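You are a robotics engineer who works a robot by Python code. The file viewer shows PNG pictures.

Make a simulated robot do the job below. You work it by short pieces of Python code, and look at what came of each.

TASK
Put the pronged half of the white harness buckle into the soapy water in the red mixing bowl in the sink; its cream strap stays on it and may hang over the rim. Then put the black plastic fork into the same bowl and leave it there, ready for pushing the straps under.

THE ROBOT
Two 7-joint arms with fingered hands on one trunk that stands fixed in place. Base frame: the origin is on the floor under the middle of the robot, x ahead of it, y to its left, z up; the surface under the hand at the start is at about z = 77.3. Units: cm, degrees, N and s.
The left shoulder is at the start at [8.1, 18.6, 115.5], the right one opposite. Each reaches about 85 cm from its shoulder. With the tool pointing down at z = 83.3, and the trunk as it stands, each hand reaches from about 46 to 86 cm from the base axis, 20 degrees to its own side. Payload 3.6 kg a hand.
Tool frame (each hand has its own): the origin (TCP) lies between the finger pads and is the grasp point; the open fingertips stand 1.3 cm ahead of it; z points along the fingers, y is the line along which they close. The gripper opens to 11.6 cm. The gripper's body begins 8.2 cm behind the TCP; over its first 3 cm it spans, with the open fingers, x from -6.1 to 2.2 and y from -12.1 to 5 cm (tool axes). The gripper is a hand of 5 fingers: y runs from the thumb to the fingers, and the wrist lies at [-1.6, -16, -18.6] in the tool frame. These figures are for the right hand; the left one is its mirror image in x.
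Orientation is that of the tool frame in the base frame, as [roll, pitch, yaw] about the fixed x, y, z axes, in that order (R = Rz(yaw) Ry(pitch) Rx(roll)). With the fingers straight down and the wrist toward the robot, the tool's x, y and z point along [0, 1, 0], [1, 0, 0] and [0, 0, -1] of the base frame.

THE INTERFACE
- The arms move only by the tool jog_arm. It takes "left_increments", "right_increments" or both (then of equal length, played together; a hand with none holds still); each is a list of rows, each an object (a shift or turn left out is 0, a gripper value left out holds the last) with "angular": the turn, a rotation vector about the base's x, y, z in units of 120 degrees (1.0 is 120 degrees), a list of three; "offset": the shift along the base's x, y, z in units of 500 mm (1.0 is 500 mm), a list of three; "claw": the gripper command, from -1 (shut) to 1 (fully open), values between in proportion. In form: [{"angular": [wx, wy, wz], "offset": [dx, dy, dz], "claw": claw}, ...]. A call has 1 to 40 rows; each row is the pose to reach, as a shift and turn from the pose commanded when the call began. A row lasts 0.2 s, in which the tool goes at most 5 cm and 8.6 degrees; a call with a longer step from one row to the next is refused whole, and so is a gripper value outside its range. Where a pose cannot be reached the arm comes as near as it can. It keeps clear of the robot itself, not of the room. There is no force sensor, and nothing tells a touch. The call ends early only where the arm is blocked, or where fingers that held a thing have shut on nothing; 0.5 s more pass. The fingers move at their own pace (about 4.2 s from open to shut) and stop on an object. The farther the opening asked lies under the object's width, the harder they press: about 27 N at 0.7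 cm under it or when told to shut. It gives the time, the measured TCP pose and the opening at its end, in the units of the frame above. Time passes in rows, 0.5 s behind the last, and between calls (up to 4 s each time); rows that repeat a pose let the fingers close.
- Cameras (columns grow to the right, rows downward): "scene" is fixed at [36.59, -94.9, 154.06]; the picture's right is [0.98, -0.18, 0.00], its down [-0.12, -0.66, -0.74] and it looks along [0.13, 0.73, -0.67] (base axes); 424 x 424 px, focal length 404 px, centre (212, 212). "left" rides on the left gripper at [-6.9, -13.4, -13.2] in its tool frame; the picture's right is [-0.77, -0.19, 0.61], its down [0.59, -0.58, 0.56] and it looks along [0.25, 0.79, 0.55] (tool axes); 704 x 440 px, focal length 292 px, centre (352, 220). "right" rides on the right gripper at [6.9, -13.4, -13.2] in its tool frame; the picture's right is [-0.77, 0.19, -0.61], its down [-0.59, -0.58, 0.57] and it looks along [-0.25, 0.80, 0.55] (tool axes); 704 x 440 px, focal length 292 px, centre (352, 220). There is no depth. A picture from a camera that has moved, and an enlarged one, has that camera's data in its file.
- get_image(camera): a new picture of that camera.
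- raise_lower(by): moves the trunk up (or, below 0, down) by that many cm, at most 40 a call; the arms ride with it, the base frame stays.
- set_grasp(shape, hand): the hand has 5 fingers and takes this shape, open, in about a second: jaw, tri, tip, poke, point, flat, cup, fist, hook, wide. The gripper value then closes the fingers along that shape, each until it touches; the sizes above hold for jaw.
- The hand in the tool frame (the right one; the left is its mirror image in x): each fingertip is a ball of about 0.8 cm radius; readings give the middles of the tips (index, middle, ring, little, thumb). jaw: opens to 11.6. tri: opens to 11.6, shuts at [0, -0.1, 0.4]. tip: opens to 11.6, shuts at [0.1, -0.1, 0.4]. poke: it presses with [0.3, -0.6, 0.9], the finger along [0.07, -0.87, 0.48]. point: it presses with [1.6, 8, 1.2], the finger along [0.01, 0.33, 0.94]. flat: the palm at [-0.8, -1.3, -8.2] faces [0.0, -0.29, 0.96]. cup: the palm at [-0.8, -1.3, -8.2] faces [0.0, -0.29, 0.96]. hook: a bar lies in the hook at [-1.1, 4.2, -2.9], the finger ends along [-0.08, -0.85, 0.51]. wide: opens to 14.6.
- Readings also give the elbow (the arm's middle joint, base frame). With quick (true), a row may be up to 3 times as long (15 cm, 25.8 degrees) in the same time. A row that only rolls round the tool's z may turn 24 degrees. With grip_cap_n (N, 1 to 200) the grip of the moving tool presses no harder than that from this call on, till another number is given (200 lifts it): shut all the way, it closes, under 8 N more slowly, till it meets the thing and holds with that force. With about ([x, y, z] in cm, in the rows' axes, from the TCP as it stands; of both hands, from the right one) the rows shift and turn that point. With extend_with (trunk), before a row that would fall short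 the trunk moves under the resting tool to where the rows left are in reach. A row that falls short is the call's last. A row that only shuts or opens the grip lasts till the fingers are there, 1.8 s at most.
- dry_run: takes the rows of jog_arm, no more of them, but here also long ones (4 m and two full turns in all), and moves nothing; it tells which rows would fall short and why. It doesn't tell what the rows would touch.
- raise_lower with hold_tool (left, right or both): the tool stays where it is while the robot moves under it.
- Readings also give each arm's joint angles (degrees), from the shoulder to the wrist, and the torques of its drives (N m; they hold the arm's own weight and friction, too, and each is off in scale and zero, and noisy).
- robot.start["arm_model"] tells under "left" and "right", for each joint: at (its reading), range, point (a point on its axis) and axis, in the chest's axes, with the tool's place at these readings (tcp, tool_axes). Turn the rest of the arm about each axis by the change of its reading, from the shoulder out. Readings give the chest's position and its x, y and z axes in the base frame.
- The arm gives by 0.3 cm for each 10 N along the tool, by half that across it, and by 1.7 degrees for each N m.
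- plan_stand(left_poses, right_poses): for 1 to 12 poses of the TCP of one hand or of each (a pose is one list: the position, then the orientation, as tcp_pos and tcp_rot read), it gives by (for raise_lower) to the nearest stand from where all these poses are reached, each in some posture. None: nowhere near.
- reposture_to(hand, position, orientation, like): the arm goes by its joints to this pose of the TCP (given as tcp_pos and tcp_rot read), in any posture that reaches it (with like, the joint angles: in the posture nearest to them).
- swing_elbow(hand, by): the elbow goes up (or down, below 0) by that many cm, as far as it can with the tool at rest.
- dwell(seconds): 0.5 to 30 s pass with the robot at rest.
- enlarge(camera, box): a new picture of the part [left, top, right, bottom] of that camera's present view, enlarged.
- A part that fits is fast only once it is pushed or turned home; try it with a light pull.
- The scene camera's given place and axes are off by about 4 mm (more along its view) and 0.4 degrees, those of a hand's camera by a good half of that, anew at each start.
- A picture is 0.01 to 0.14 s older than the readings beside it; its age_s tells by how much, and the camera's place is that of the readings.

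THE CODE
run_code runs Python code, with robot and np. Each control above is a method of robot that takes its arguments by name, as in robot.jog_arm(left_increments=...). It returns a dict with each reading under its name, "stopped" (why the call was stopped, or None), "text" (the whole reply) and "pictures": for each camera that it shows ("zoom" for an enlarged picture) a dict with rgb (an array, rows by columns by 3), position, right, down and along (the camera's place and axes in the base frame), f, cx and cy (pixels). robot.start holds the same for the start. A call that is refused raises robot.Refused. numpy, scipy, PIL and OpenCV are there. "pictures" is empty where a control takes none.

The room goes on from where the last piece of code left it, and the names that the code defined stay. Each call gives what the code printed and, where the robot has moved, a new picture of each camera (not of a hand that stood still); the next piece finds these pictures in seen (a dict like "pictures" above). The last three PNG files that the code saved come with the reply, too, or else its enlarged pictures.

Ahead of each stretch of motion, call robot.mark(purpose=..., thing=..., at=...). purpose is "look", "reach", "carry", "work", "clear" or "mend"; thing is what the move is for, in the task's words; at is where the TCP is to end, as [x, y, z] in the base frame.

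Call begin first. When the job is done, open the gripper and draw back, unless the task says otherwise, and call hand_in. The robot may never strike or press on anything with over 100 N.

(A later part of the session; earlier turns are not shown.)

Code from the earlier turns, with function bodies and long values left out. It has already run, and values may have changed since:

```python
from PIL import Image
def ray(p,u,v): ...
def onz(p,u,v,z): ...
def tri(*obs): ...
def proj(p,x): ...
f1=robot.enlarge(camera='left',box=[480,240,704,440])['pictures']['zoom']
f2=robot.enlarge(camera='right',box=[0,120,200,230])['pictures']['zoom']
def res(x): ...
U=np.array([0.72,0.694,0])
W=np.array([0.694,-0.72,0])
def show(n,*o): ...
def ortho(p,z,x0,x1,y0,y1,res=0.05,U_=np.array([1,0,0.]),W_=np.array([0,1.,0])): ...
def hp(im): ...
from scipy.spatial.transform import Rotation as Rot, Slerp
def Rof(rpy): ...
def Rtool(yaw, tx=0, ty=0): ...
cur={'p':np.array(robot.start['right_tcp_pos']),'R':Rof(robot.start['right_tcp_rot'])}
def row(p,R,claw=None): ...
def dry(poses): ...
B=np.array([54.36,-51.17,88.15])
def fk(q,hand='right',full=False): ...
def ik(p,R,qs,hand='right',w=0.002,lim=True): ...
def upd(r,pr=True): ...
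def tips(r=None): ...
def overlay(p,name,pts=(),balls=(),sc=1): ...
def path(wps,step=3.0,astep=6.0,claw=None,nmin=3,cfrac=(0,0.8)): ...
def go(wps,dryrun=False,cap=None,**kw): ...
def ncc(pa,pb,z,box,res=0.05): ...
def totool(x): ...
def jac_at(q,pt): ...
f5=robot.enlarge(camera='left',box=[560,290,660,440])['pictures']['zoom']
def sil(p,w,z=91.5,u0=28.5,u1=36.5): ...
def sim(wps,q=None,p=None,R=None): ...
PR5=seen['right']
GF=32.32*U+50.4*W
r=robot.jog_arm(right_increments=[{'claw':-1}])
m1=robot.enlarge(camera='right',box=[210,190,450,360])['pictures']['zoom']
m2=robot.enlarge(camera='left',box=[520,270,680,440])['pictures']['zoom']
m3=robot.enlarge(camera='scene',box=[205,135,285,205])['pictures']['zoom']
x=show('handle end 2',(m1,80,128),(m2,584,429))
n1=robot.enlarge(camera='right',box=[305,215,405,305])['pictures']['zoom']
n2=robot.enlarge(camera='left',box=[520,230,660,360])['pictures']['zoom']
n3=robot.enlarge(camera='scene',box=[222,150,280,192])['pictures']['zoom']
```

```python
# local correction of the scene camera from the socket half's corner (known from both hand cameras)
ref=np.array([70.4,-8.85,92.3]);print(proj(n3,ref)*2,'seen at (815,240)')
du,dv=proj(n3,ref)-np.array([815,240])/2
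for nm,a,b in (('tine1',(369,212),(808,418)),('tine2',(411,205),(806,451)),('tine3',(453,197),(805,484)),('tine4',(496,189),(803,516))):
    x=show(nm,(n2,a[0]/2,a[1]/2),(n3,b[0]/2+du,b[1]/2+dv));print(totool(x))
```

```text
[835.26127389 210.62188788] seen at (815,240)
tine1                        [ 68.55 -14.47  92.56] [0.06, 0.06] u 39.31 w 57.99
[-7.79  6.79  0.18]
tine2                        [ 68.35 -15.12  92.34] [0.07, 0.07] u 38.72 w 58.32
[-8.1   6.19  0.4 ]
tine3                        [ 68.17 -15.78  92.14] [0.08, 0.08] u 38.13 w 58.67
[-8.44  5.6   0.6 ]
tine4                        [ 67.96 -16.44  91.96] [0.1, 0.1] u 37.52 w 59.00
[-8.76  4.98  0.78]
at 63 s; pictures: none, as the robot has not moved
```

```python
robot.mark(purpose='carry',thing='black plastic fork',at=[54,-48,90.5])
m1a=m1
r=go([(cur['p']+[0,0,2.2],cur['R'])],step=0.8)
m1=robot.enlarge(camera='right',box=[210,190,450,360])['pictures']['zoom']
m2=robot.enlarge(camera='left',box=[520,230,704,440])['pictures']['zoom']
m3=robot.enlarge(camera='scene',box=[200,130,290,205])['pictures']['zoom']
```

```text
stopped stopped in row 2 (right hand): the held thing left the tool; the commanded pose is now the measured one
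time 64.0
right_tcp_pos [58.26, -13.75, 93.45]
right_tcp_rot [179.9, 0.0, 135.0]
right_gripper_width 0.02
right_shape tri
right_fingertips [[0.84, 0.31, 0.45], [-0.93, 0.36, 0.5], [-2.47, -2.82, -5.09], [-3.73, -2.92, -5.94], [-0.06, -0.99, 0.35]]
right_joint angles [45.2, 56.3, -21.7, 104.7, 73.7, -63.9, -4.9]
right_joint torques [15.14, 8.3, 7.13, 2.16, 0.25, 1.25, 0.01]
right_elbow [25.64, -41.71, 102.41]
chest position [3.92, 0.08, 114.08]
tips [[57.89, -12.94, 93.0], [59.17, -14.15, 92.95], [58.01, -17.5, 98.54], [58.83, -18.46, 99.38], [57.6, -14.49, 93.1]]
at 64 s; pictures: scene, right, 102_zoom.png, 103_zoom.png, 104_zoom.png
```

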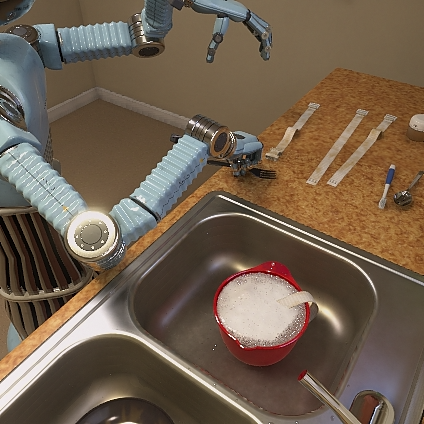

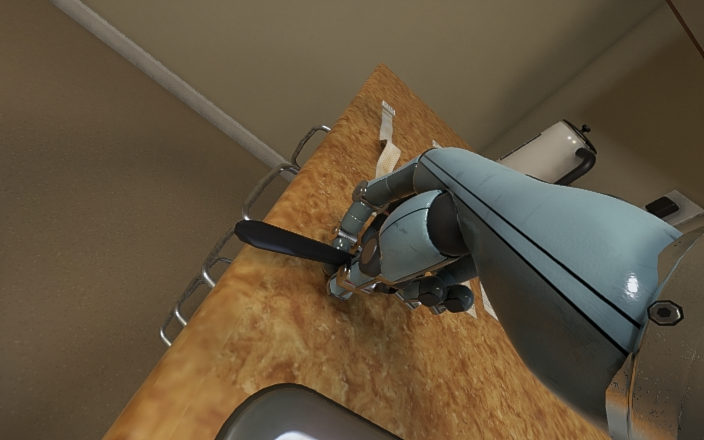

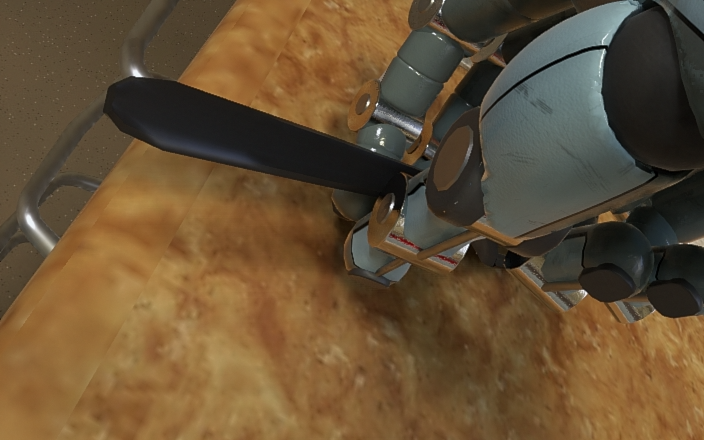

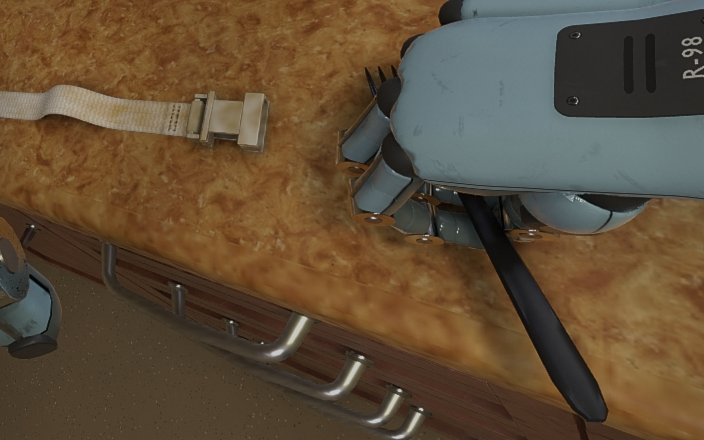

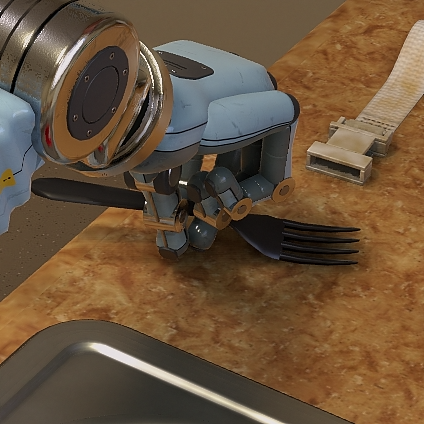

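```python
robot.mark(purpose='mend',thing='black plastic fork',at=[58.2,-13.8,92.8])
r=go([(np.r_[cur['p'][:2],92.8],cur['R'])],step=0.8,nmin=2)
r=robot.jog_arm(right_increments=[{'claw':-0.1}]);cur['claw']=-0.1;upd(r);print(tips().round(2))
m1=robot.enlarge(camera='right',box=[210,170,450,340])['pictures']['zoom']
m2=robot.enlarge(camera='left',box=[500,230,704,440])['pictures']['zoom']
m3=robot.enlarge(camera='scene',box=[200,130,290,205])['pictures']['zoom']
```

```text
stopped None
time 64.9
right_tcp_pos [58.25, -13.87, 92.78]
right_tcp_rot [-180.0, 0.0, 135.0]
right_gripper_width 0.02
right_shape tri
right_fingertips [[0.9, 0.19, 0.42], [-0.97, 0.2, 0.3], [-2.44, -2.81, -6.21], [-3.73, -2.84, -7.03], [0.01, -0.7, 0.23]]
right_joint angles [44.5, 56.1, -21.9, 104.5, 73.3, -63.3, -5.4]
right_joint torques [15.12, 7.41, 7.23, 2.79, 0.14, 1.36, 0.08]
right_elbow [25.18, -41.86, 102.26]
chest position [3.92, 0.08, 114.08]
tips [[57.75, -13.1, 92.36], [59.08, -14.41, 92.48], [57.99, -17.58, 98.99], [58.88, -18.52, 99.81], [57.75, -14.36, 92.55]]
stopped None
time 66.2
right_tcp_pos [58.26, -13.86, 92.81]
right_tcp_rot [179.9, 0.0, 135.0]
right_gripper_width 5.07
right_shape tri
right_fingertips [[0.9, 3.38, 0.5], [-0.93, 3.41, 0.42], [-2.61, -2.6, -5.14], [-3.7, -2.88, -6.09], [-0.05, -3.3, 0.44]]
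right_joint angles [44.5, 56.1, -21.9, 104.5, 73.3, -63.3, -5.4]
right_joint torques [14.67, 7.67, 6.78, 2.79, 0.19, 1.33, 0.05]
right_elbow [25.23, -41.55, 102.26]
chest position [3.93, 0.08, 114.08]
[[ 60.01 -10.83  92.32]
 [ 61.33 -12.11  92.4 ]
 [ 58.26 -17.55  97.95]
 [ 58.83 -18.52  98.89]
 [ 55.96 -16.23  92.36]]
at 66 s; pictures: scene, right, 108_zoom.png, 109_zoom.png, 110_zoom.png
```

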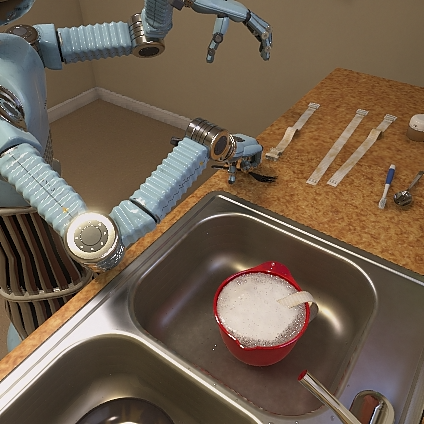

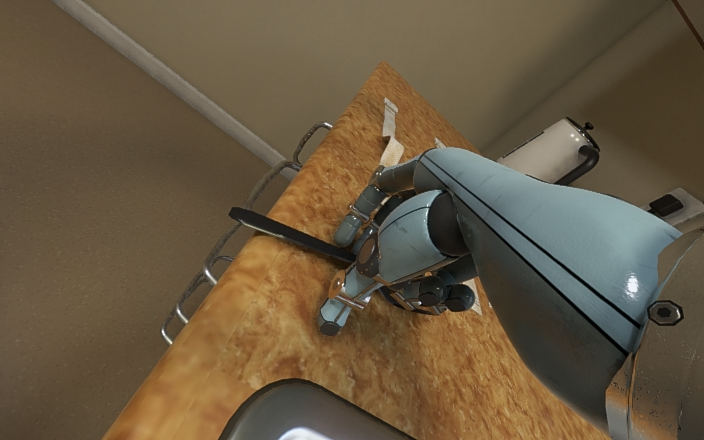

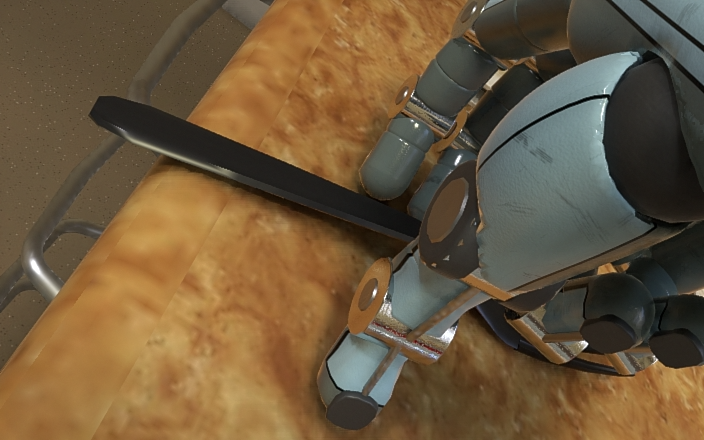

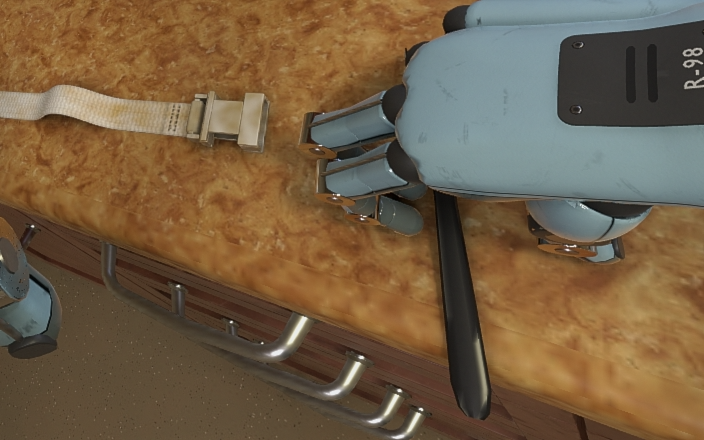

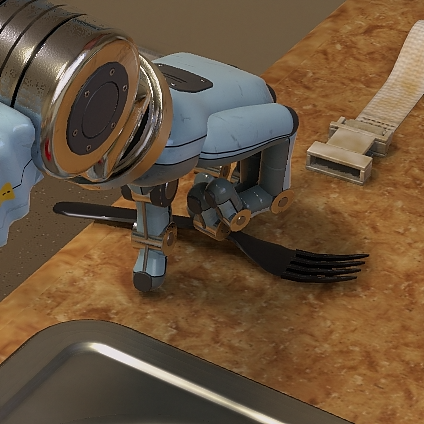

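```python
n1=robot.enlarge(camera='right',box=[222,190,382,290])['pictures']['zoom']
n2=robot.enlarge(camera='left',box=[500,310,660,440])['pictures']['zoom']
n3=robot.enlarge(camera='left',box=[510,305,660,375])['pictures']['zoom']
overlay(n1,'a.png',[],tips()[[0,1,4]],2);overlay(n3,'b.png',[],tips()[[0,1,4]],2)
x=show('handle end',(m1,93,106),(m2,477,418));print(totool(x))
x=show('index DIP',(m1,404,97),(m2,363,217));print(totool(x))
x=show('thumb IP',(m1,369,294),(m2,568,249));print(totool(x))
def sil2(p,w,z=92,u0=31,u1=37):
    o=ortho(p,z,u0,u1,w-0.05,w+0.05,0.02,U,W).astype(float).mean(0)
    dark=(o[:,0]-o[:,2]<20)&(o.sum(1)>0)
    idx=np.where(dark)[0]
    return u0+idx[0]*0.02,u0+idx[-1]*0.02
for w in np.arange(45,49.1,0.5):
    L=[];ws=[]
    for p in (n2,n1):
        s=sil2(p,w);cu,cz=p['position']@U,p['position'][2]
        mid=(s[0]+s[1])/2;d=np.array([mid-cu,92-cz]);d/=np.linalg.norm(d);L.append((np.array([mid,92]),d));ws.append(round((s[1]-s[0])*abs(d[1]),2))
    t=np.linalg.solve(np.c_[L[0][1],-L[1][1]],L[1][0]-L[0][0]);print(w,(L[0][0]+t[0]*L[0][1]).round(2),ws)
for z in (90.8,91,91.2,91.4,91.6):print(z,ncc(m2,m1,z,(27,31.5,45,49)))
```

```text
handle end                   [52.56 -7.5  91.11] [0.08, 0.08] u 32.64 w 41.88
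[8.53 0.46 1.7 ]
index DIP                    [60.63 -8.91 93.96] [0.12, 0.12] u 37.47 w 48.49
[ 1.82  5.18 -1.14]
thumb IP                     [ 55.8  -14.72  94.15] [0.1, 0.1] u 29.96 w 49.32
[ 1.13 -2.35 -1.34]
45.0 [33.36 91.55] [np.float64(1.27), np.float64(0.92)]
45.5 [33.45 91.66] [np.float64(1.23), np.float64(0.9)]
46.0 [33.55 91.75] [np.float64(1.21), np.float64(0.88)]
46.5 [33.66 91.76] [np.float64(1.19), np.float64(0.96)]
47.0 [33.73 91.92] [np.float64(1.15), np.float64(0.84)]
47.5 [33.85 91.9 ] [np.float64(1.13), np.float64(0.96)]
48.0 [33.91 92.1 ] [np.float64(1.09), np.float64(0.79)]
48.5 [34.01 92.16] [np.float64(1.03), np.float64(0.77)]
49.0 [35.08 92.27] [np.float64(2.93), np.float64(2.04)]
90.8 (0.48, 0.98, np.float64(-0.25), np.float64(0.1))
91 (0.75, 0.99, np.float64(-0.15), np.float64(0.1))
91.2 (0.88, 0.99, np.float64(0.0), np.float64(0.1))
91.4 (0.68, 0.99, np.float64(0.15), np.float64(0.1))
91.6 (0.34, 0.99, np.float64(0.25), np.float64(0.1))
at 66 s; pictures: a.png, b.png
```

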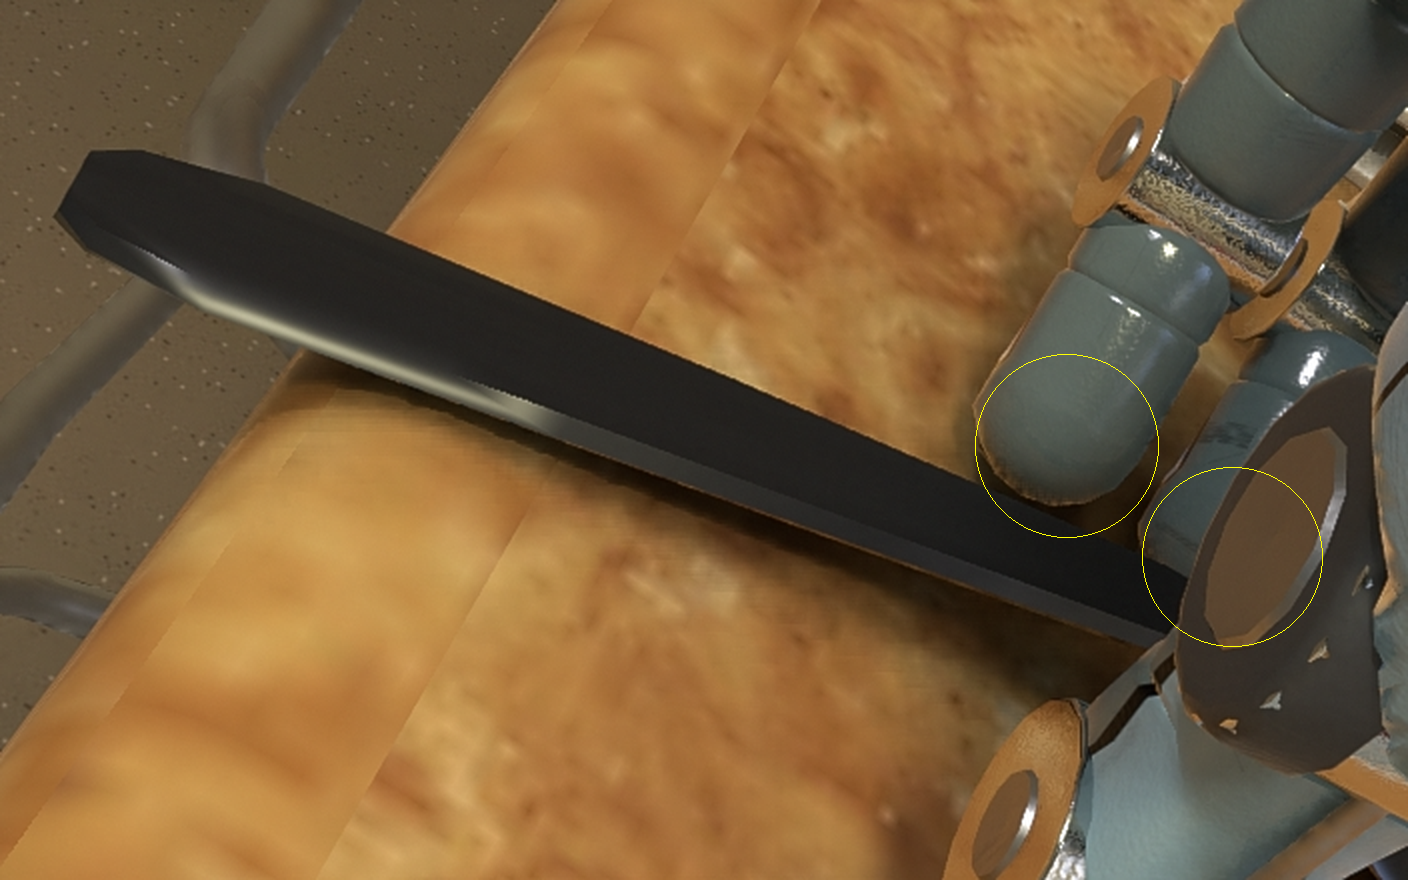

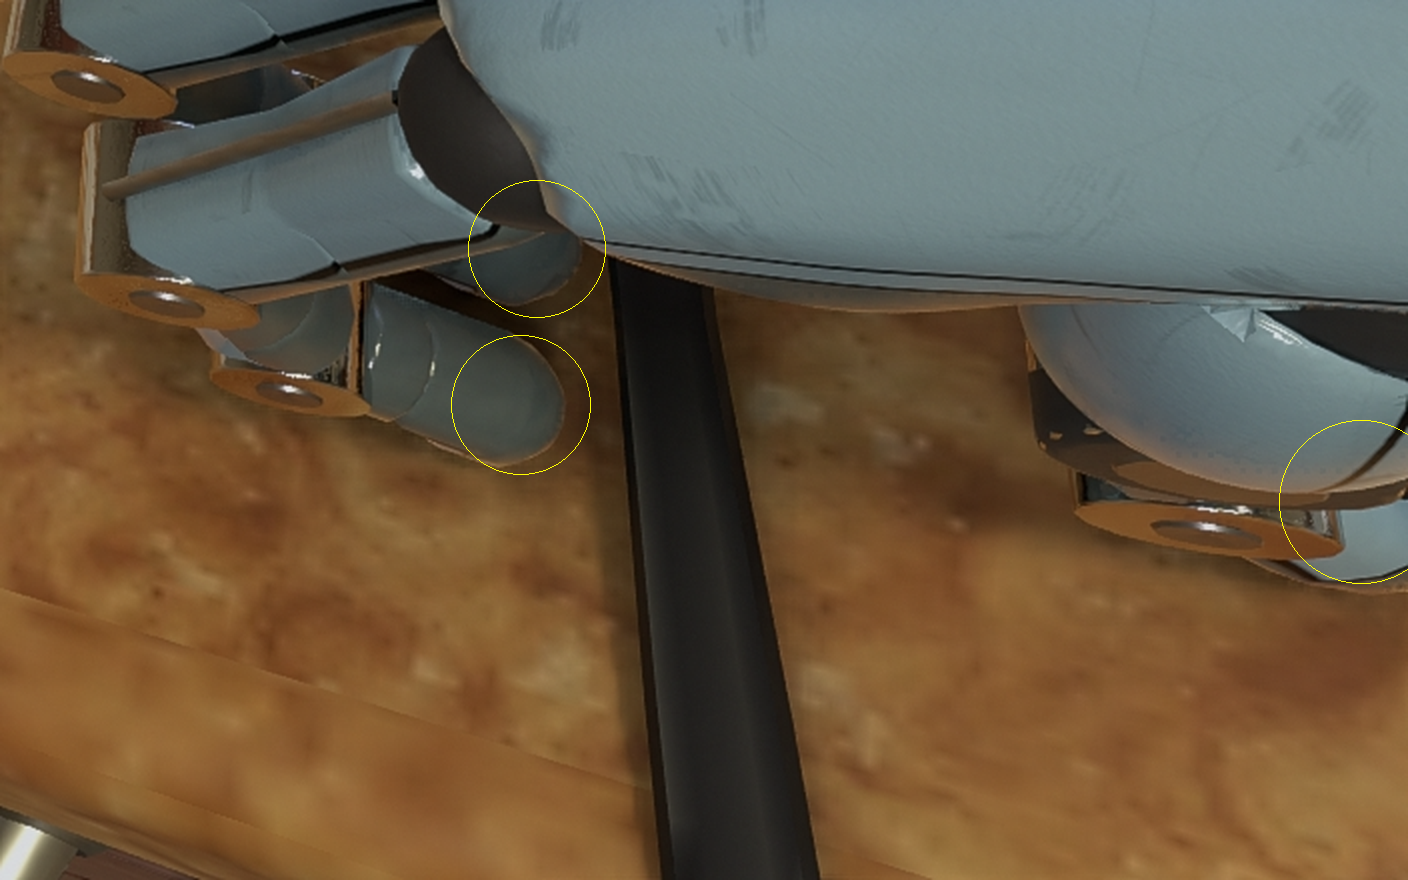

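```python
x=show('index tip centre',(n1,531,211),(n3,251,200));print(totool(x))
x=show('index DIP',(n1,1117/2,150/2),(n3,145,197));print(totool(x))
x=show('thumb IP',(n1,1003/2,823/2),(n3,1206/2,535/2));print(totool(x))
x=show('handle end',(n1,36,92),(m2,477,418));print(totool(x))
# thumb when shut (earlier pictures)
Rs=Rof([179.9,0,135]);ps_=np.array([58.24,-13.77,92.73])
pl=dict(n3);pl.update(f=292.4*440/130,cx=352+(352-590)*440/130,cy=220+(220-295)*440/130)
for nm,a,b in (('thumb IP shut',(386,208),(930,778)),('index DIP shut',(368,103),(571,780))):
    x=show(nm,(m1a,*a),(pl,b[0]/2,b[1]/2));print(Rs.inv().apply(x-ps_).round(2))
t=robot.enlarge(camera='scene',box=[222,160,250,188])
t=robot.enlarge(camera='scene',box=[195,10,285,75])
t=robot.enlarge(camera='right',box=[300,270,380,345])
```

```text
index tip centre             [ 60.09 -10.66  92.37] [0.06, 0.06] u 35.87 w 49.38
[0.97 3.56 0.45]
index DIP                    [60.56 -8.81 93.9 ] [0.08, 0.08] u 37.49 w 48.37
[ 1.94  5.2  -1.08]
thumb IP                     [ 55.78 -14.65  94.09] [0.05, 0.05] u 29.99 w 49.26
[ 1.2  -2.31 -1.28]
handle end                   [52.56 -7.5  91.13] [0.08, 0.08] u 32.64 w 41.88
[8.53 0.46 1.68]
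thumb IP shut                [ 56.55 -14.01  94.18] [0.09, 0.09] u 30.99 w 49.33
[ 1.03 -1.36 -1.45]
index DIP shut               [ 58.74 -10.49  93.15] [0.1, 0.1] u 35.01 w 48.32
[ 1.97  2.67 -0.42]
at 66 s; pictures: 115_zoom.png, 116_zoom.png, 117_zoom.png
```

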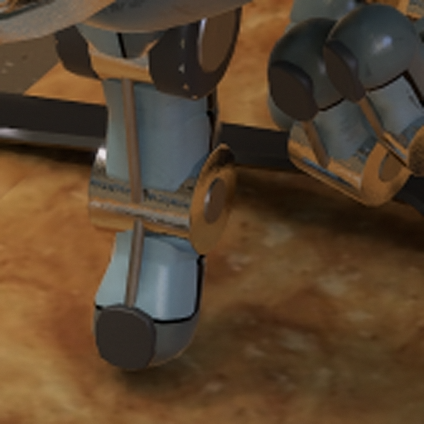

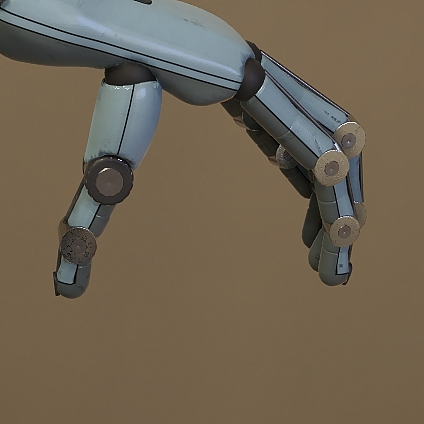

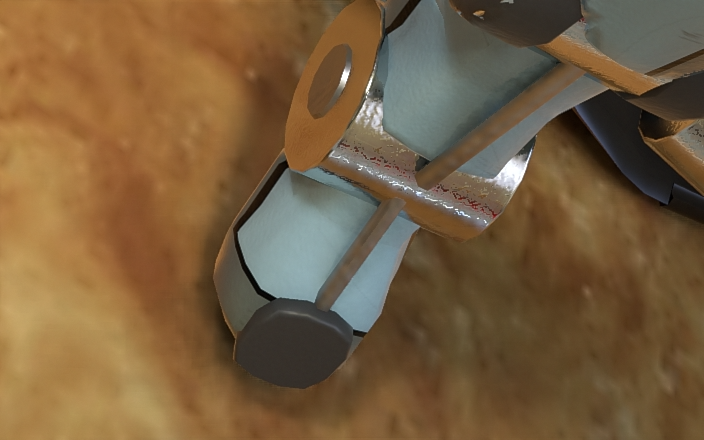

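```python
GF2=34.1*U+49.0*W
robot.mark(purpose='mend',thing='black plastic fork',at=[float(GF2[0]),float(GF2[1]),92.85])
RF=Rtool(54.7,0,-9)
r=go([(33.6*U+49.5*W+[0,0,93.1],Rtool(51.5,0,-6),0.9),(GF2+[0,0,92.85],RF,0.5)],claw=-0.6,cfrac=(0.3,1.0),cap=5)
n1=robot.enlarge(camera='right',box=[232,200,392,320])['pictures']['zoom']
n3=robot.enlarge(camera='left',box=[500,305,650,400])['pictures']['zoom']
overlay(n1,'a.png',[],tips()[[0,1,4]],2);overlay(n3,'b.png',[],tips()[[0,1,4]],2)
for t in tips()[[0,1,4]]:print(round(t@U,2),round(t@W,2),round(t[2],2),'handle z',round(92.16+0.175*(t@W-48.5+0.19*(t@U-34.1)),2))
```

```text
stopped None
time 67.7
right_tcp_pos [58.44, -11.48, 93.05]
right_tcp_rot [179.7, 9.1, 144.7]
right_gripper_width 2.49
right_shape tri
right_fingertips [[0.87, 2.0, 0.46], [-0.96, 2.08, 0.46], [-2.64, -2.7, -5.17], [-3.7, -2.88, -6.09], [-0.04, -1.98, 0.4]]
right_joint angles [47.1, 54.5, -25.1, 105.6, 71.6, -62.3, -14.9]
right_joint torques [15.09, 7.52, 7.32, 3.04, 0.0, 1.44, 0.02]
right_elbow [26.45, -40.6, 102.14]
chest position [3.93, 0.08, 114.08]
tips [[58.95, -9.39, 92.47], [60.47, -10.37, 92.76], [58.33, -14.74, 98.56], [58.95, -15.41, 99.63], [57.38, -13.15, 92.65]]
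35.93 47.68 92.47 handle z 92.08
36.35 49.44 92.76 handle z 92.4
32.19 49.29 92.65 handle z 92.24
at 68 s; pictures: scene, right, a.png, b.png
```

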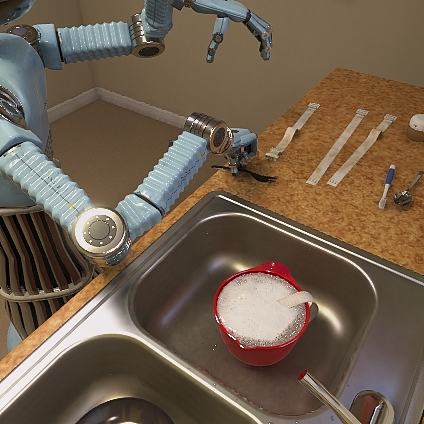

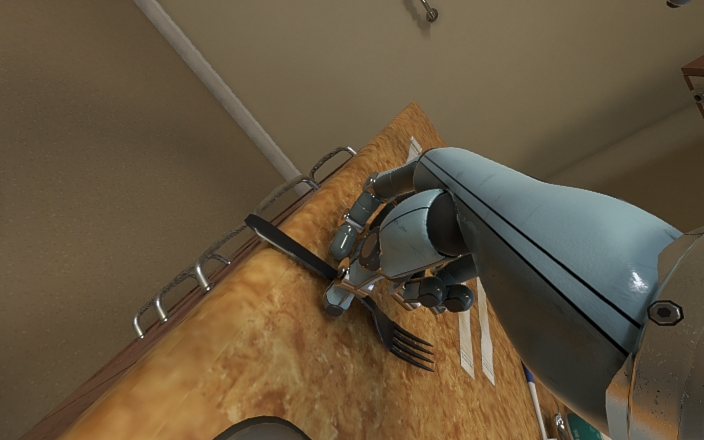

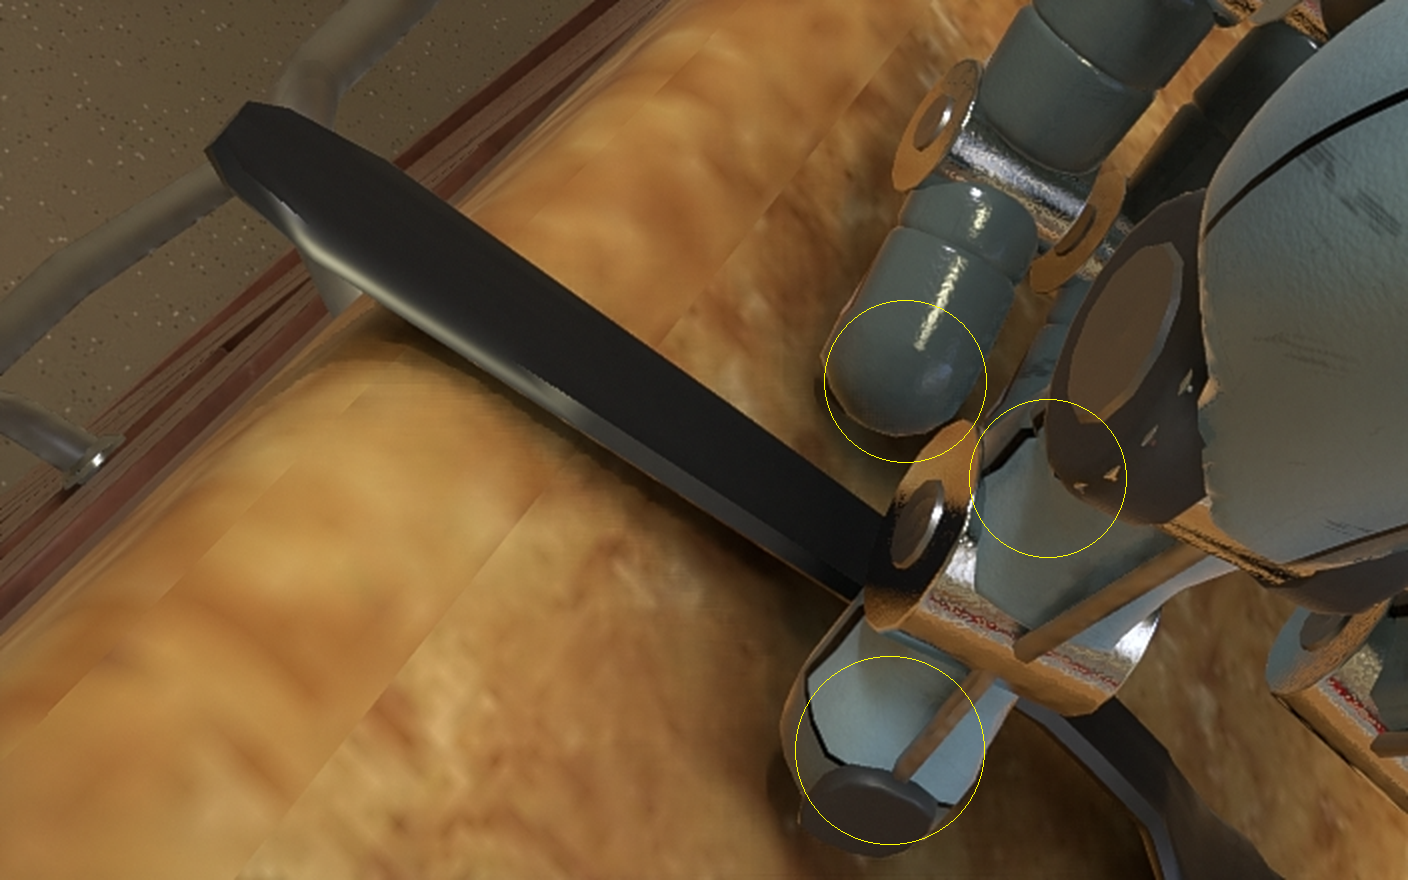

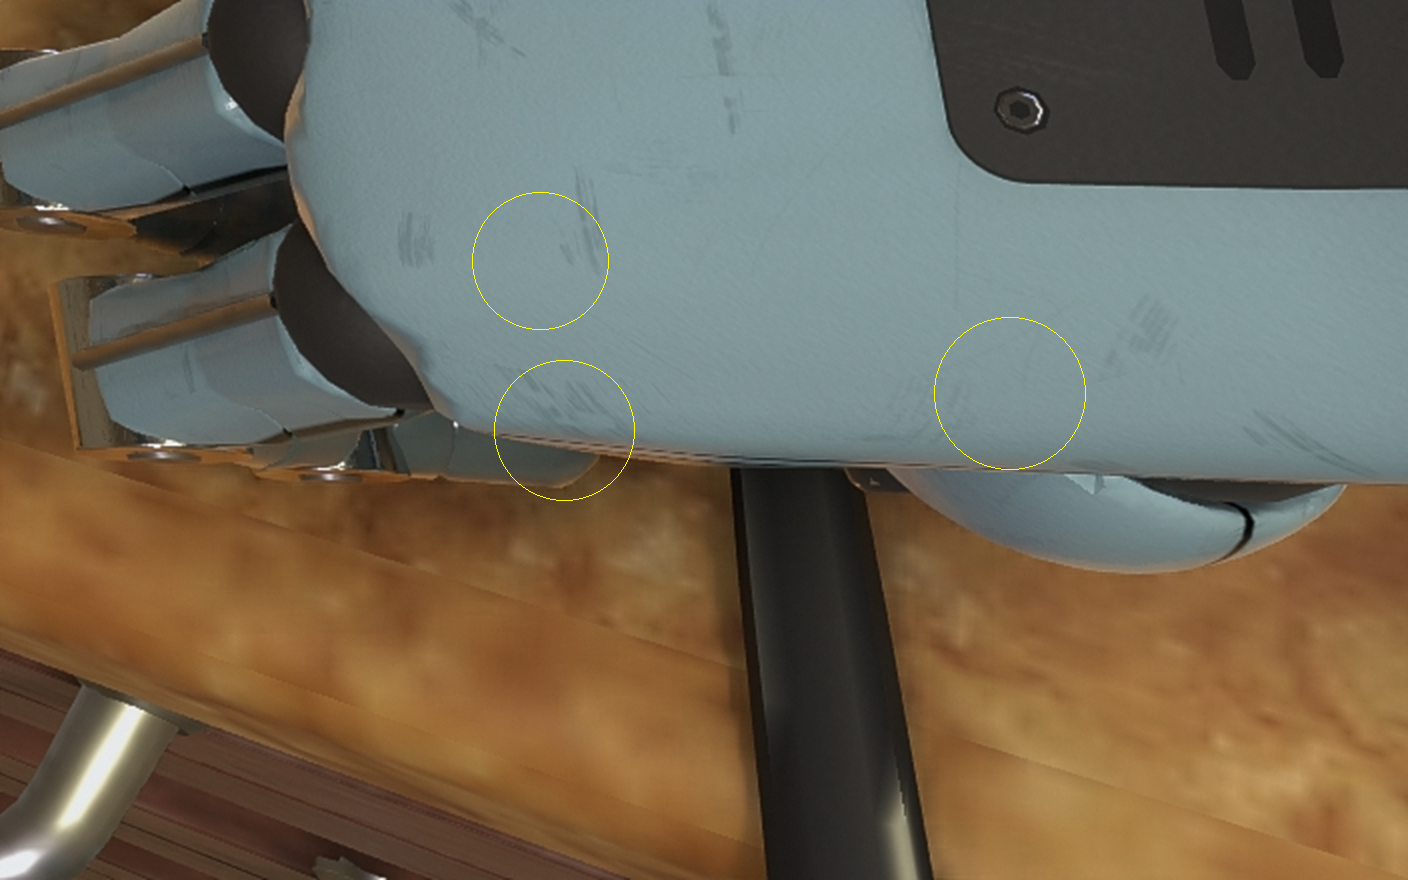

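```python
from scipy.optimize import minimize
def fitcam(p,ref,boxes,z=91.2):
    A=[hp(ortho(ref,z,*b,0.05,U,W))[10:-10,10:-10] for b in boxes]
    def c(x):
        q=dict(p);q['position']=p['position']+x[:3];s=0
        R=Rot.from_rotvec(x[3:],degrees=True)
        for k in('right','down','along'):q[k]=R.apply(p[k])
        for a,b in zip(A,boxes):
            o=hp(ortho(q,z,*b,0.05,U,W))[10:-10,10:-10];s+=np.corrcoef(a.ravel(),o.ravel())[0,1]
        return -s/len(boxes)+0.02*(x[3:]**2).sum()
    s=minimize(c,np.zeros(6),method='Powell',options={'xtol':1e-2,'ftol':1e-4,'direc':np.eye(6)*0.1});return s.x.round(2),round(s.fun,3)
PR6=seen['right']
bx=[(26,30.3,44.5,48),(26,29.5,51.5,56),(38,46,44.5,48)]
print('now',fitcam(PR6,f1,bx))
print('prev',fitcam(m1,f1,[(27,31.5,44.5,48.5),(37,41,44.3,47.5)]))
print('above',fitcam(PR5,f1,bx))
```

```text
now (array([-0.02,  0.02, -0.19, -0.  , -0.17, -0.18]), np.float64(-0.446))
prev (array([-0.07,  0.03,  0.01, -0.  , -0.02, -0.09]), np.float64(-0.991))
above (array([-0.11,  0.06,  0.03,  0.  ,  0.01, -0.16]), np.float64(-0.932))
at 68 s; pictures: none, as the robot has not moved
```

```python
for bx in ([(26,31.5,44.5,47.5)],[(26,31.5,44.5,47.5),(25.5,29.5,48,56)]):
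    print('now',fitcam(PR6,f1,bx))
print('now zoom',fitcam(n1,m1,[(28,32,44.3,47.5)]))
x=show('handle end',(n1,228/2,127/2),(m2,477,418))
for w in np.arange(45,48.1,0.5):
    L=[];ws=[]
    for p in (n2,n1):
        s=sil2(p,w,u0=32,u1=35);cu,cz=p['position']@U,p['position'][2]
        mid=(s[0]+s[1])/2;d=np.array([mid-cu,92-cz]);d/=np.linalg.norm(d);L.append((np.array([mid,92]),d));ws.append(round((s[1]-s[0])*abs(d[1]),2))
    t=np.linalg.solve(np.c_[L[0][1],-L[1][1]],L[1][0]-L[0][0]);uz=L[0][0]+t[0]*L[0][1];print(w,uz.round(2),totool(uz[0]*U+w*W+[0,0,uz[1]]))
```

```text
now (array([-0.08, -0.06,  0.01,  0.02,  0.02,  0.  ]), np.float64(-0.833))
now (array([ 0.03, -0.03, -0.16,  0.04, -0.02,  0.09]), np.float64(-0.533))
now zoom (array([-0.06, -0.13,  0.04, -0.  , -0.01, -0.02]), np.float64(-0.647))
handle end                   [52.54 -7.49 91.25] [0.09, 0.09] u 32.63 w 41.86
45.0 [33.34 91.72] [ 4.06 -0.05  0.7 ]
45.5 [33.43 91.81] [ 3.54 -0.05  0.69]
46.0 [33.53 91.88] [ 3.03 -0.05  0.7 ]
46.5 [33.63 91.96] [ 2.51 -0.04  0.7 ]
47.0 [33.72 92.  ] [ 2.   -0.05  0.74]
47.5 [33.83 92.  ] [ 1.5  -0.03  0.82]
48.0 [33.92 92.08] [ 0.99 -0.04  0.82]
at 68 s; pictures: none, as the robot has not moved
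```

```python
o=[0,0,-0.13/50]
r=robot.jog_arm(right_increments=[{'offset':o},{'offset':o,'claw':-1},{'offset':o,'claw':-1}],grip_cap_n=5);cur['claw']=-1;upd(r);print(tips().round(2))
n1b=robot.enlarge(camera='right',box=[232,200,392,320])['pictures']['zoom']
m2b=robot.enlarge(camera='left',box=[500,230,704,440])['pictures']['zoom']
m3=robot.enlarge(camera='scene',box=[200,130,290,205])['pictures']['zoom']
```

```text
stopped None
time 69.6
right_tcp_pos [58.56, -11.43, 92.94]
right_tcp_rot [179.8, 9.1, 144.6]
right_gripper_width 0.7
right_shape tri
right_fingertips [[0.91, 1.05, 0.5], [-0.92, 1.01, 0.46], [-2.56, -2.72, -5.85], [-3.58, -2.9, -6.66], [-0.01, -1.4, 0.38]]
right_joint angles [47.0, 54.4, -25.1, 105.5, 71.6, -62.2, -15.0]
right_joint torques [14.66, 7.46, 6.47, 2.1, -0.06, 1.04, 0.01]
right_elbow [26.59, -40.8, 102.07]
chest position [3.9, 0.09, 114.08]
[[ 58.5  -10.1   92.31]
 [ 59.95 -11.17  92.63]
 [ 58.28 -14.59  99.11]
 [ 58.89 -15.25 100.07]
 [ 57.81 -12.61  92.56]]
at 70 s; pictures: scene, right, 123_zoom.png, 124_zoom.png, 125_zoom.png
```

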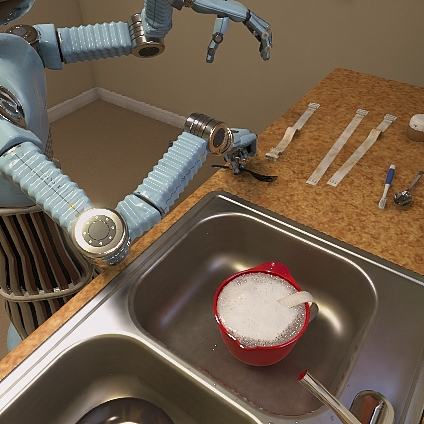

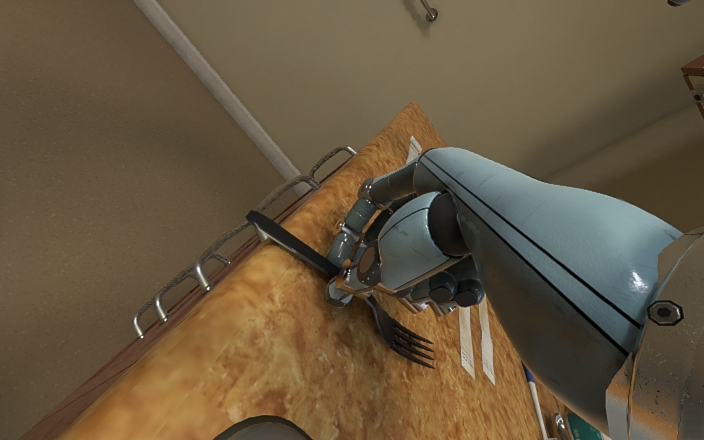

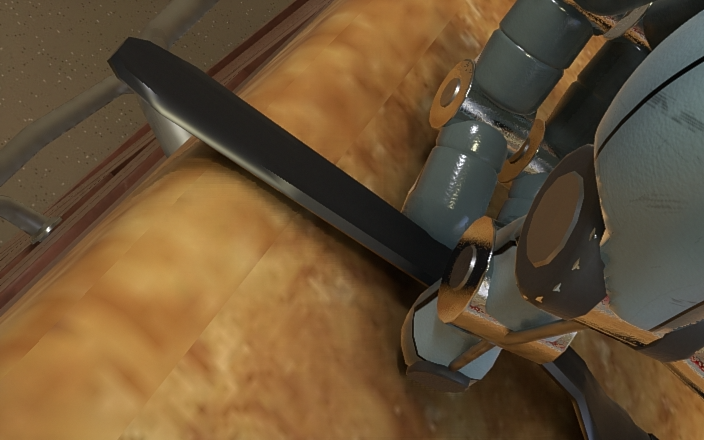

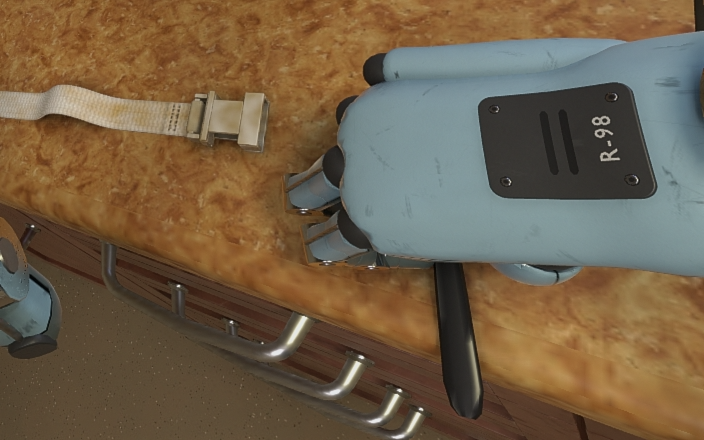

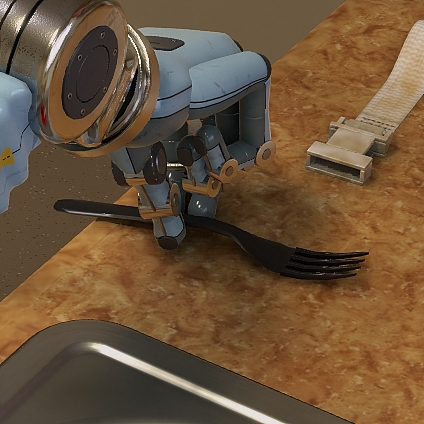

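```python
robot.mark(purpose='carry',thing='black plastic fork',at=[54,-47,90.5])
r=go([(cur['p']+[0,0,2.5]+0.3*W,cur['R'])],step=0.8)
n1c=robot.enlarge(camera='right',box=[232,200,392,320])['pictures']['zoom']
m2b=robot.enlarge(camera='left',box=[500,230,704,440])['pictures']['zoom']
m3=robot.enlarge(camera='scene',box=[200,130,290,205])['pictures']['zoom']
```

```text
stopped None
time 70.8
right_tcp_pos [58.81, -11.67, 95.29]
right_tcp_rot [179.8, 9.1, 144.6]
right_gripper_width 0.69
right_shape tri
right_fingertips [[0.91, 1.05, 0.5], [-0.95, 0.83, 0.53], [-2.63, -2.49, -6.26], [-3.71, -2.85, -6.91], [-0.01, -1.4, 0.38]]
right_joint angles [49.4, 55.4, -24.1, 105.3, 73.6, -64.4, -14.4]
right_joint torques [15.47, 8.13, 7.43, 2.23, 0.17, 1.23, 0.04]
right_elbow [27.32, -40.81, 103.38]
chest position [3.93, 0.09, 114.08]
tips [[58.75, -10.34, 94.66], [60.12, -11.58, 94.92], [58.67, -14.65, 101.88], [59.24, -15.5, 102.69], [58.06, -12.85, 94.91]]
at 71 s; pictures: scene, right, 128_zoom.png, 129_zoom.png, 130_zoom.png
```

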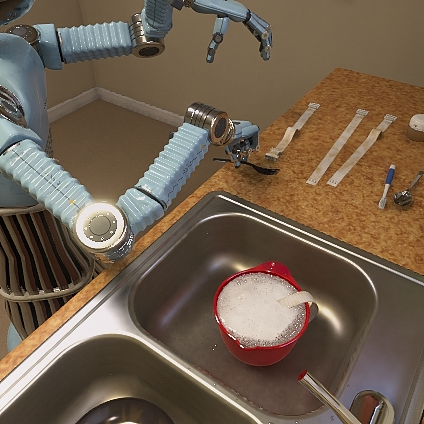

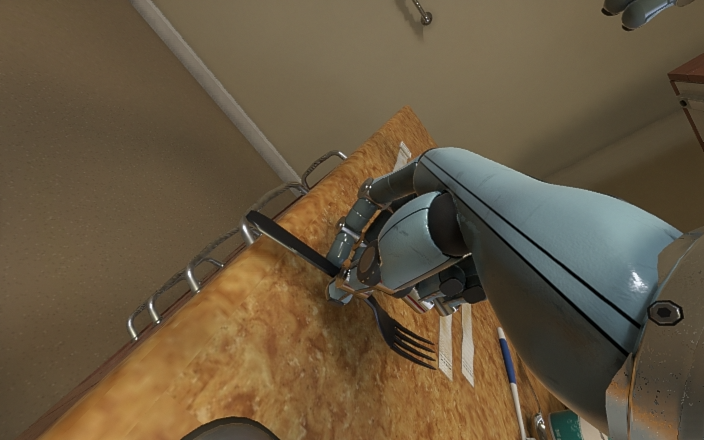

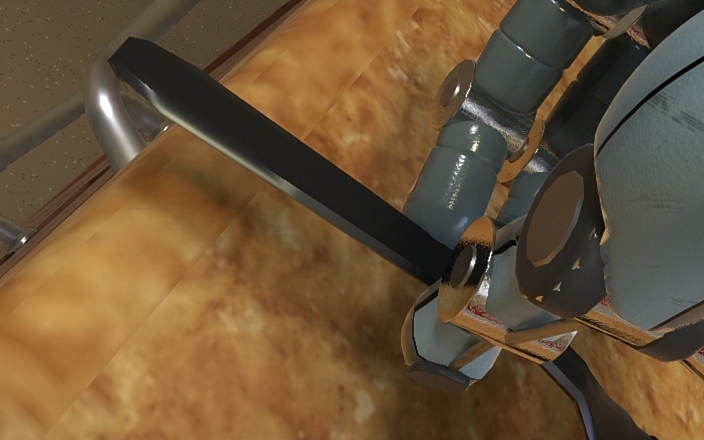

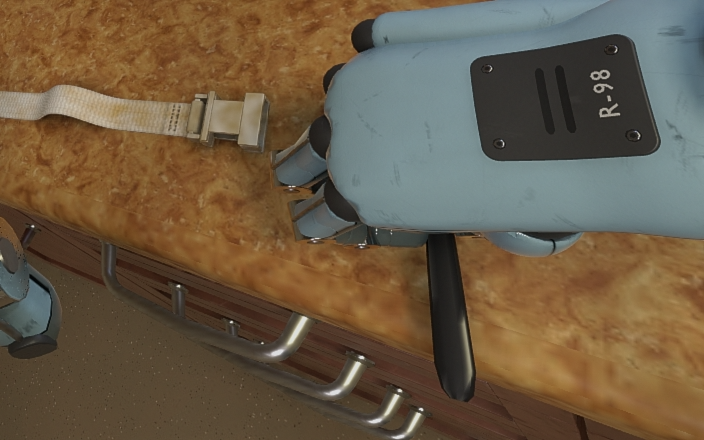

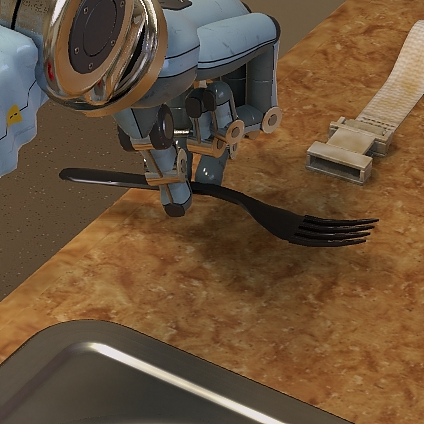

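```python
yaw=4;d=np.array([np.cos(np.radians(yaw-90)),np.sin(np.radians(yaw-90)),0]);B0=np.r_[B[:2],0]
wps=[([59.5,-15.5,100],Rtool(48,0,-4),2.0),([57,-31,102.5],Rtool(22,0,22),2.6),(B0-7.5*d+[0,0,99.5],Rtool(yaw,0,44),2.0)]
wp2=[(B0-4.6*d+[0,0,90.0],Rtool(yaw,0,44),1.3)]
sim(wps+wp2)
ps=go(wps+wp2,dryrun=True,astep=5)
for p,R,c in ps[::2]:print(p.round(1),'tips',(p+R.apply([-10.9,-0.6,2.2])).round(1),'head',(p+R.apply([-7,-0.4,2.9])).round(1))
```

```text
[ 59.5 -15.5 100. ] [ 53.  59. -20. 101.  80. -69. -10.] 0.0 elbow [ 27.2 -41.8 106.1] w 49.0 wrist [ 49. -28. 119.]
[ 57.  -31.  102.5] [ 35.  71.   1.  90.  97. -70.   0.] 0.0 elbow [ 19.1 -47.1 107.1] w 47.2 wrist [ 45. -45. 119.]
[ 53.8 -43.7  99.5] [ 17.  69.  19.  74. 109. -70.  -2.] 0.0 elbow [ 13.2 -48.  103.8] w 43.8 wrist [ 39. -59. 112.]
[ 54.  -46.6  90. ] [ 19.  61.  16.  60. 108. -71. -18.] 0.0 elbow [ 14.7 -46.2 100.5] w 43.5 wrist [ 39. -62. 102.]
28 rows, max step 2.38
every row is in reach
right fingertips at the last pose, as now bent (base frame): [[54.9, -45.6, 90.2], [54.9, -46.9, 89.0], [52.0, -53.1, 92.7], [51.7, -54.4, 92.4], [52.6, -46.5, 89.7]]
[ 58.9 -11.8  95.6] tips [ 67.5 -18.8  95.1] head [ 64.6 -16.5  93.8]
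[ 59.3 -13.3  98.1] tips [ 67.6 -20.7  97.2] head [ 64.8 -18.2  96. ]
[ 59.5 -16.1 100.2] tips [ 67.1 -24.1  98.6] head [ 64.4 -21.3  97.7]
[ 59.1 -20.  101.3] tips [ 65.6 -28.6  98.5] head [ 63.2 -25.4  98. ]
[ 58.3 -24.4 102. ] tips [ 63.4 -33.4  97.8] head [ 61.4 -30.   97.9]
[ 57.4 -28.9 102.4] tips [ 61.  -37.9  96.9] head [ 59.5 -34.3  97.5]
[ 56.5 -33.1 102.4] tips [ 58.8 -41.7  95.7] head [ 57.8 -38.   96.8]
[ 55.3 -37.6 101.7] tips [ 56.4 -45.4  93.8] head [ 55.8 -41.8  95.4]
[ 54.2 -41.6 100.6] tips [ 54.4 -48.3  91.8] head [ 54.2 -45.   93.8]
[ 53.8 -43.8  99.3] tips [ 53.7 -50.2  90.2] head [ 53.6 -46.9  92.4]
[ 53.8 -45.   97.6] tips [ 53.7 -51.3  88.5] head [ 53.7 -48.   90.7]
[ 53.9 -45.9  95.3] tips [ 53.7 -52.2  86.1] head [ 53.7 -48.9  88.3]
[ 53.9 -46.4  92.4] tips [ 53.8 -52.8  83.2] head [ 53.8 -49.5  85.4]
[ 54.  -46.6  90.3] tips [ 53.9 -52.9  81.1] head [ 53.8 -49.6  83.3]
at 71 s; pictures: scene
```

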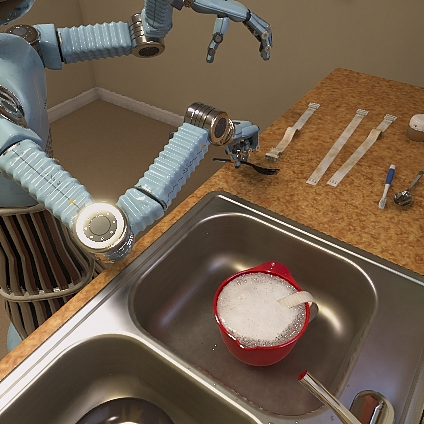

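```python
robot.mark(purpose='carry',thing='black plastic fork',at=[54,-46.6,90])
r=go(wps+[(B0-5.3*d+[0,0,94.5],Rtool(yaw,0,44),1.4)],astep=5)
m1=robot.enlarge(camera='right',box=[170,150,560,440])['pictures']['zoom']
m3=robot.enlarge(camera='scene',box=[190,210,350,370])['pictures']['zoom']
```

```text
stopped None
time 75.9
right_tcp_pos [54.03, -45.98, 94.49]
right_tcp_rot [180.0, -44.1, 94.1]
right_gripper_width 0.7
right_shape tri
right_fingertips [[0.91, 1.05, 0.5], [-0.93, 0.92, 0.45], [-2.63, -2.49, -6.26], [-3.71, -2.85, -6.91], [-0.01, -1.4, 0.38]]
right_joint angles [18.1, 65.1, 16.5, 66.1, 109.4, -71.0, -10.9]
right_joint torques [9.27, 15.92, 6.56, 4.21, 1.27, 0.76, 0.0]
right_elbow [14.16, -47.29, 102.0]
chest position [3.94, 0.06, 114.05]
tips [[55.01, -44.91, 94.76], [54.97, -46.27, 93.52], [51.99, -52.39, 97.16], [51.72, -53.64, 96.87], [52.62, -45.82, 94.21]]
at 76 s; pictures: scene, right, 135_zoom.png, 136_zoom.png
```

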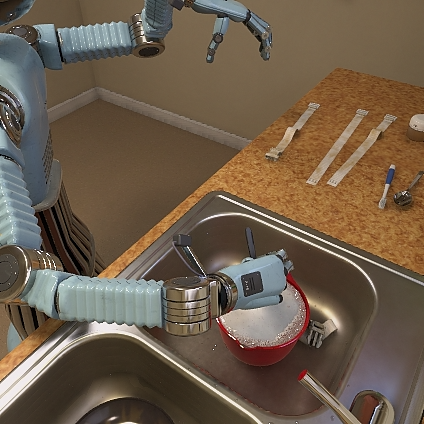

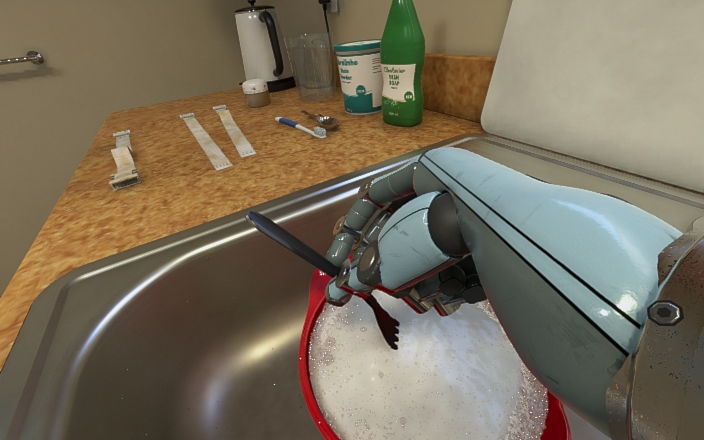

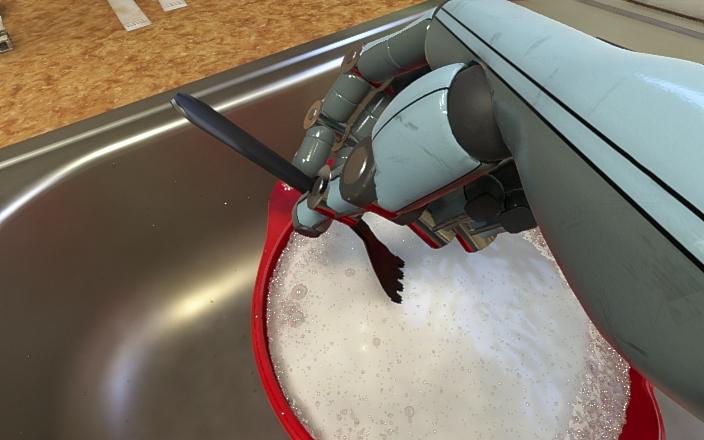

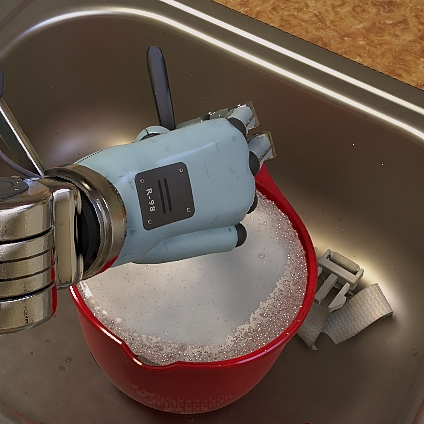

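```python
import os,glob
fs=sorted(glob.glob('*scene*.png'));print(fs[-16:])
ims=[Image.open(f).convert('RGB').crop((265,270,350,355)).resize((340,340),Image.LANCZOS) for f in fs[-12:]]
if ims:
    M=Image.new('RGB',(340*4,340*3))
    for i,im in enumerate(ims):M.paste(im,(340*(i%4),340*(i//4)))
    M.save('a.png')
e1=robot.enlarge(camera='scene',box=[285,298,350,363])['pictures']['zoom']
overlay(e1,'b.png',sc=2)
```

```text
[]
at 76 s; pictures: b.png
```

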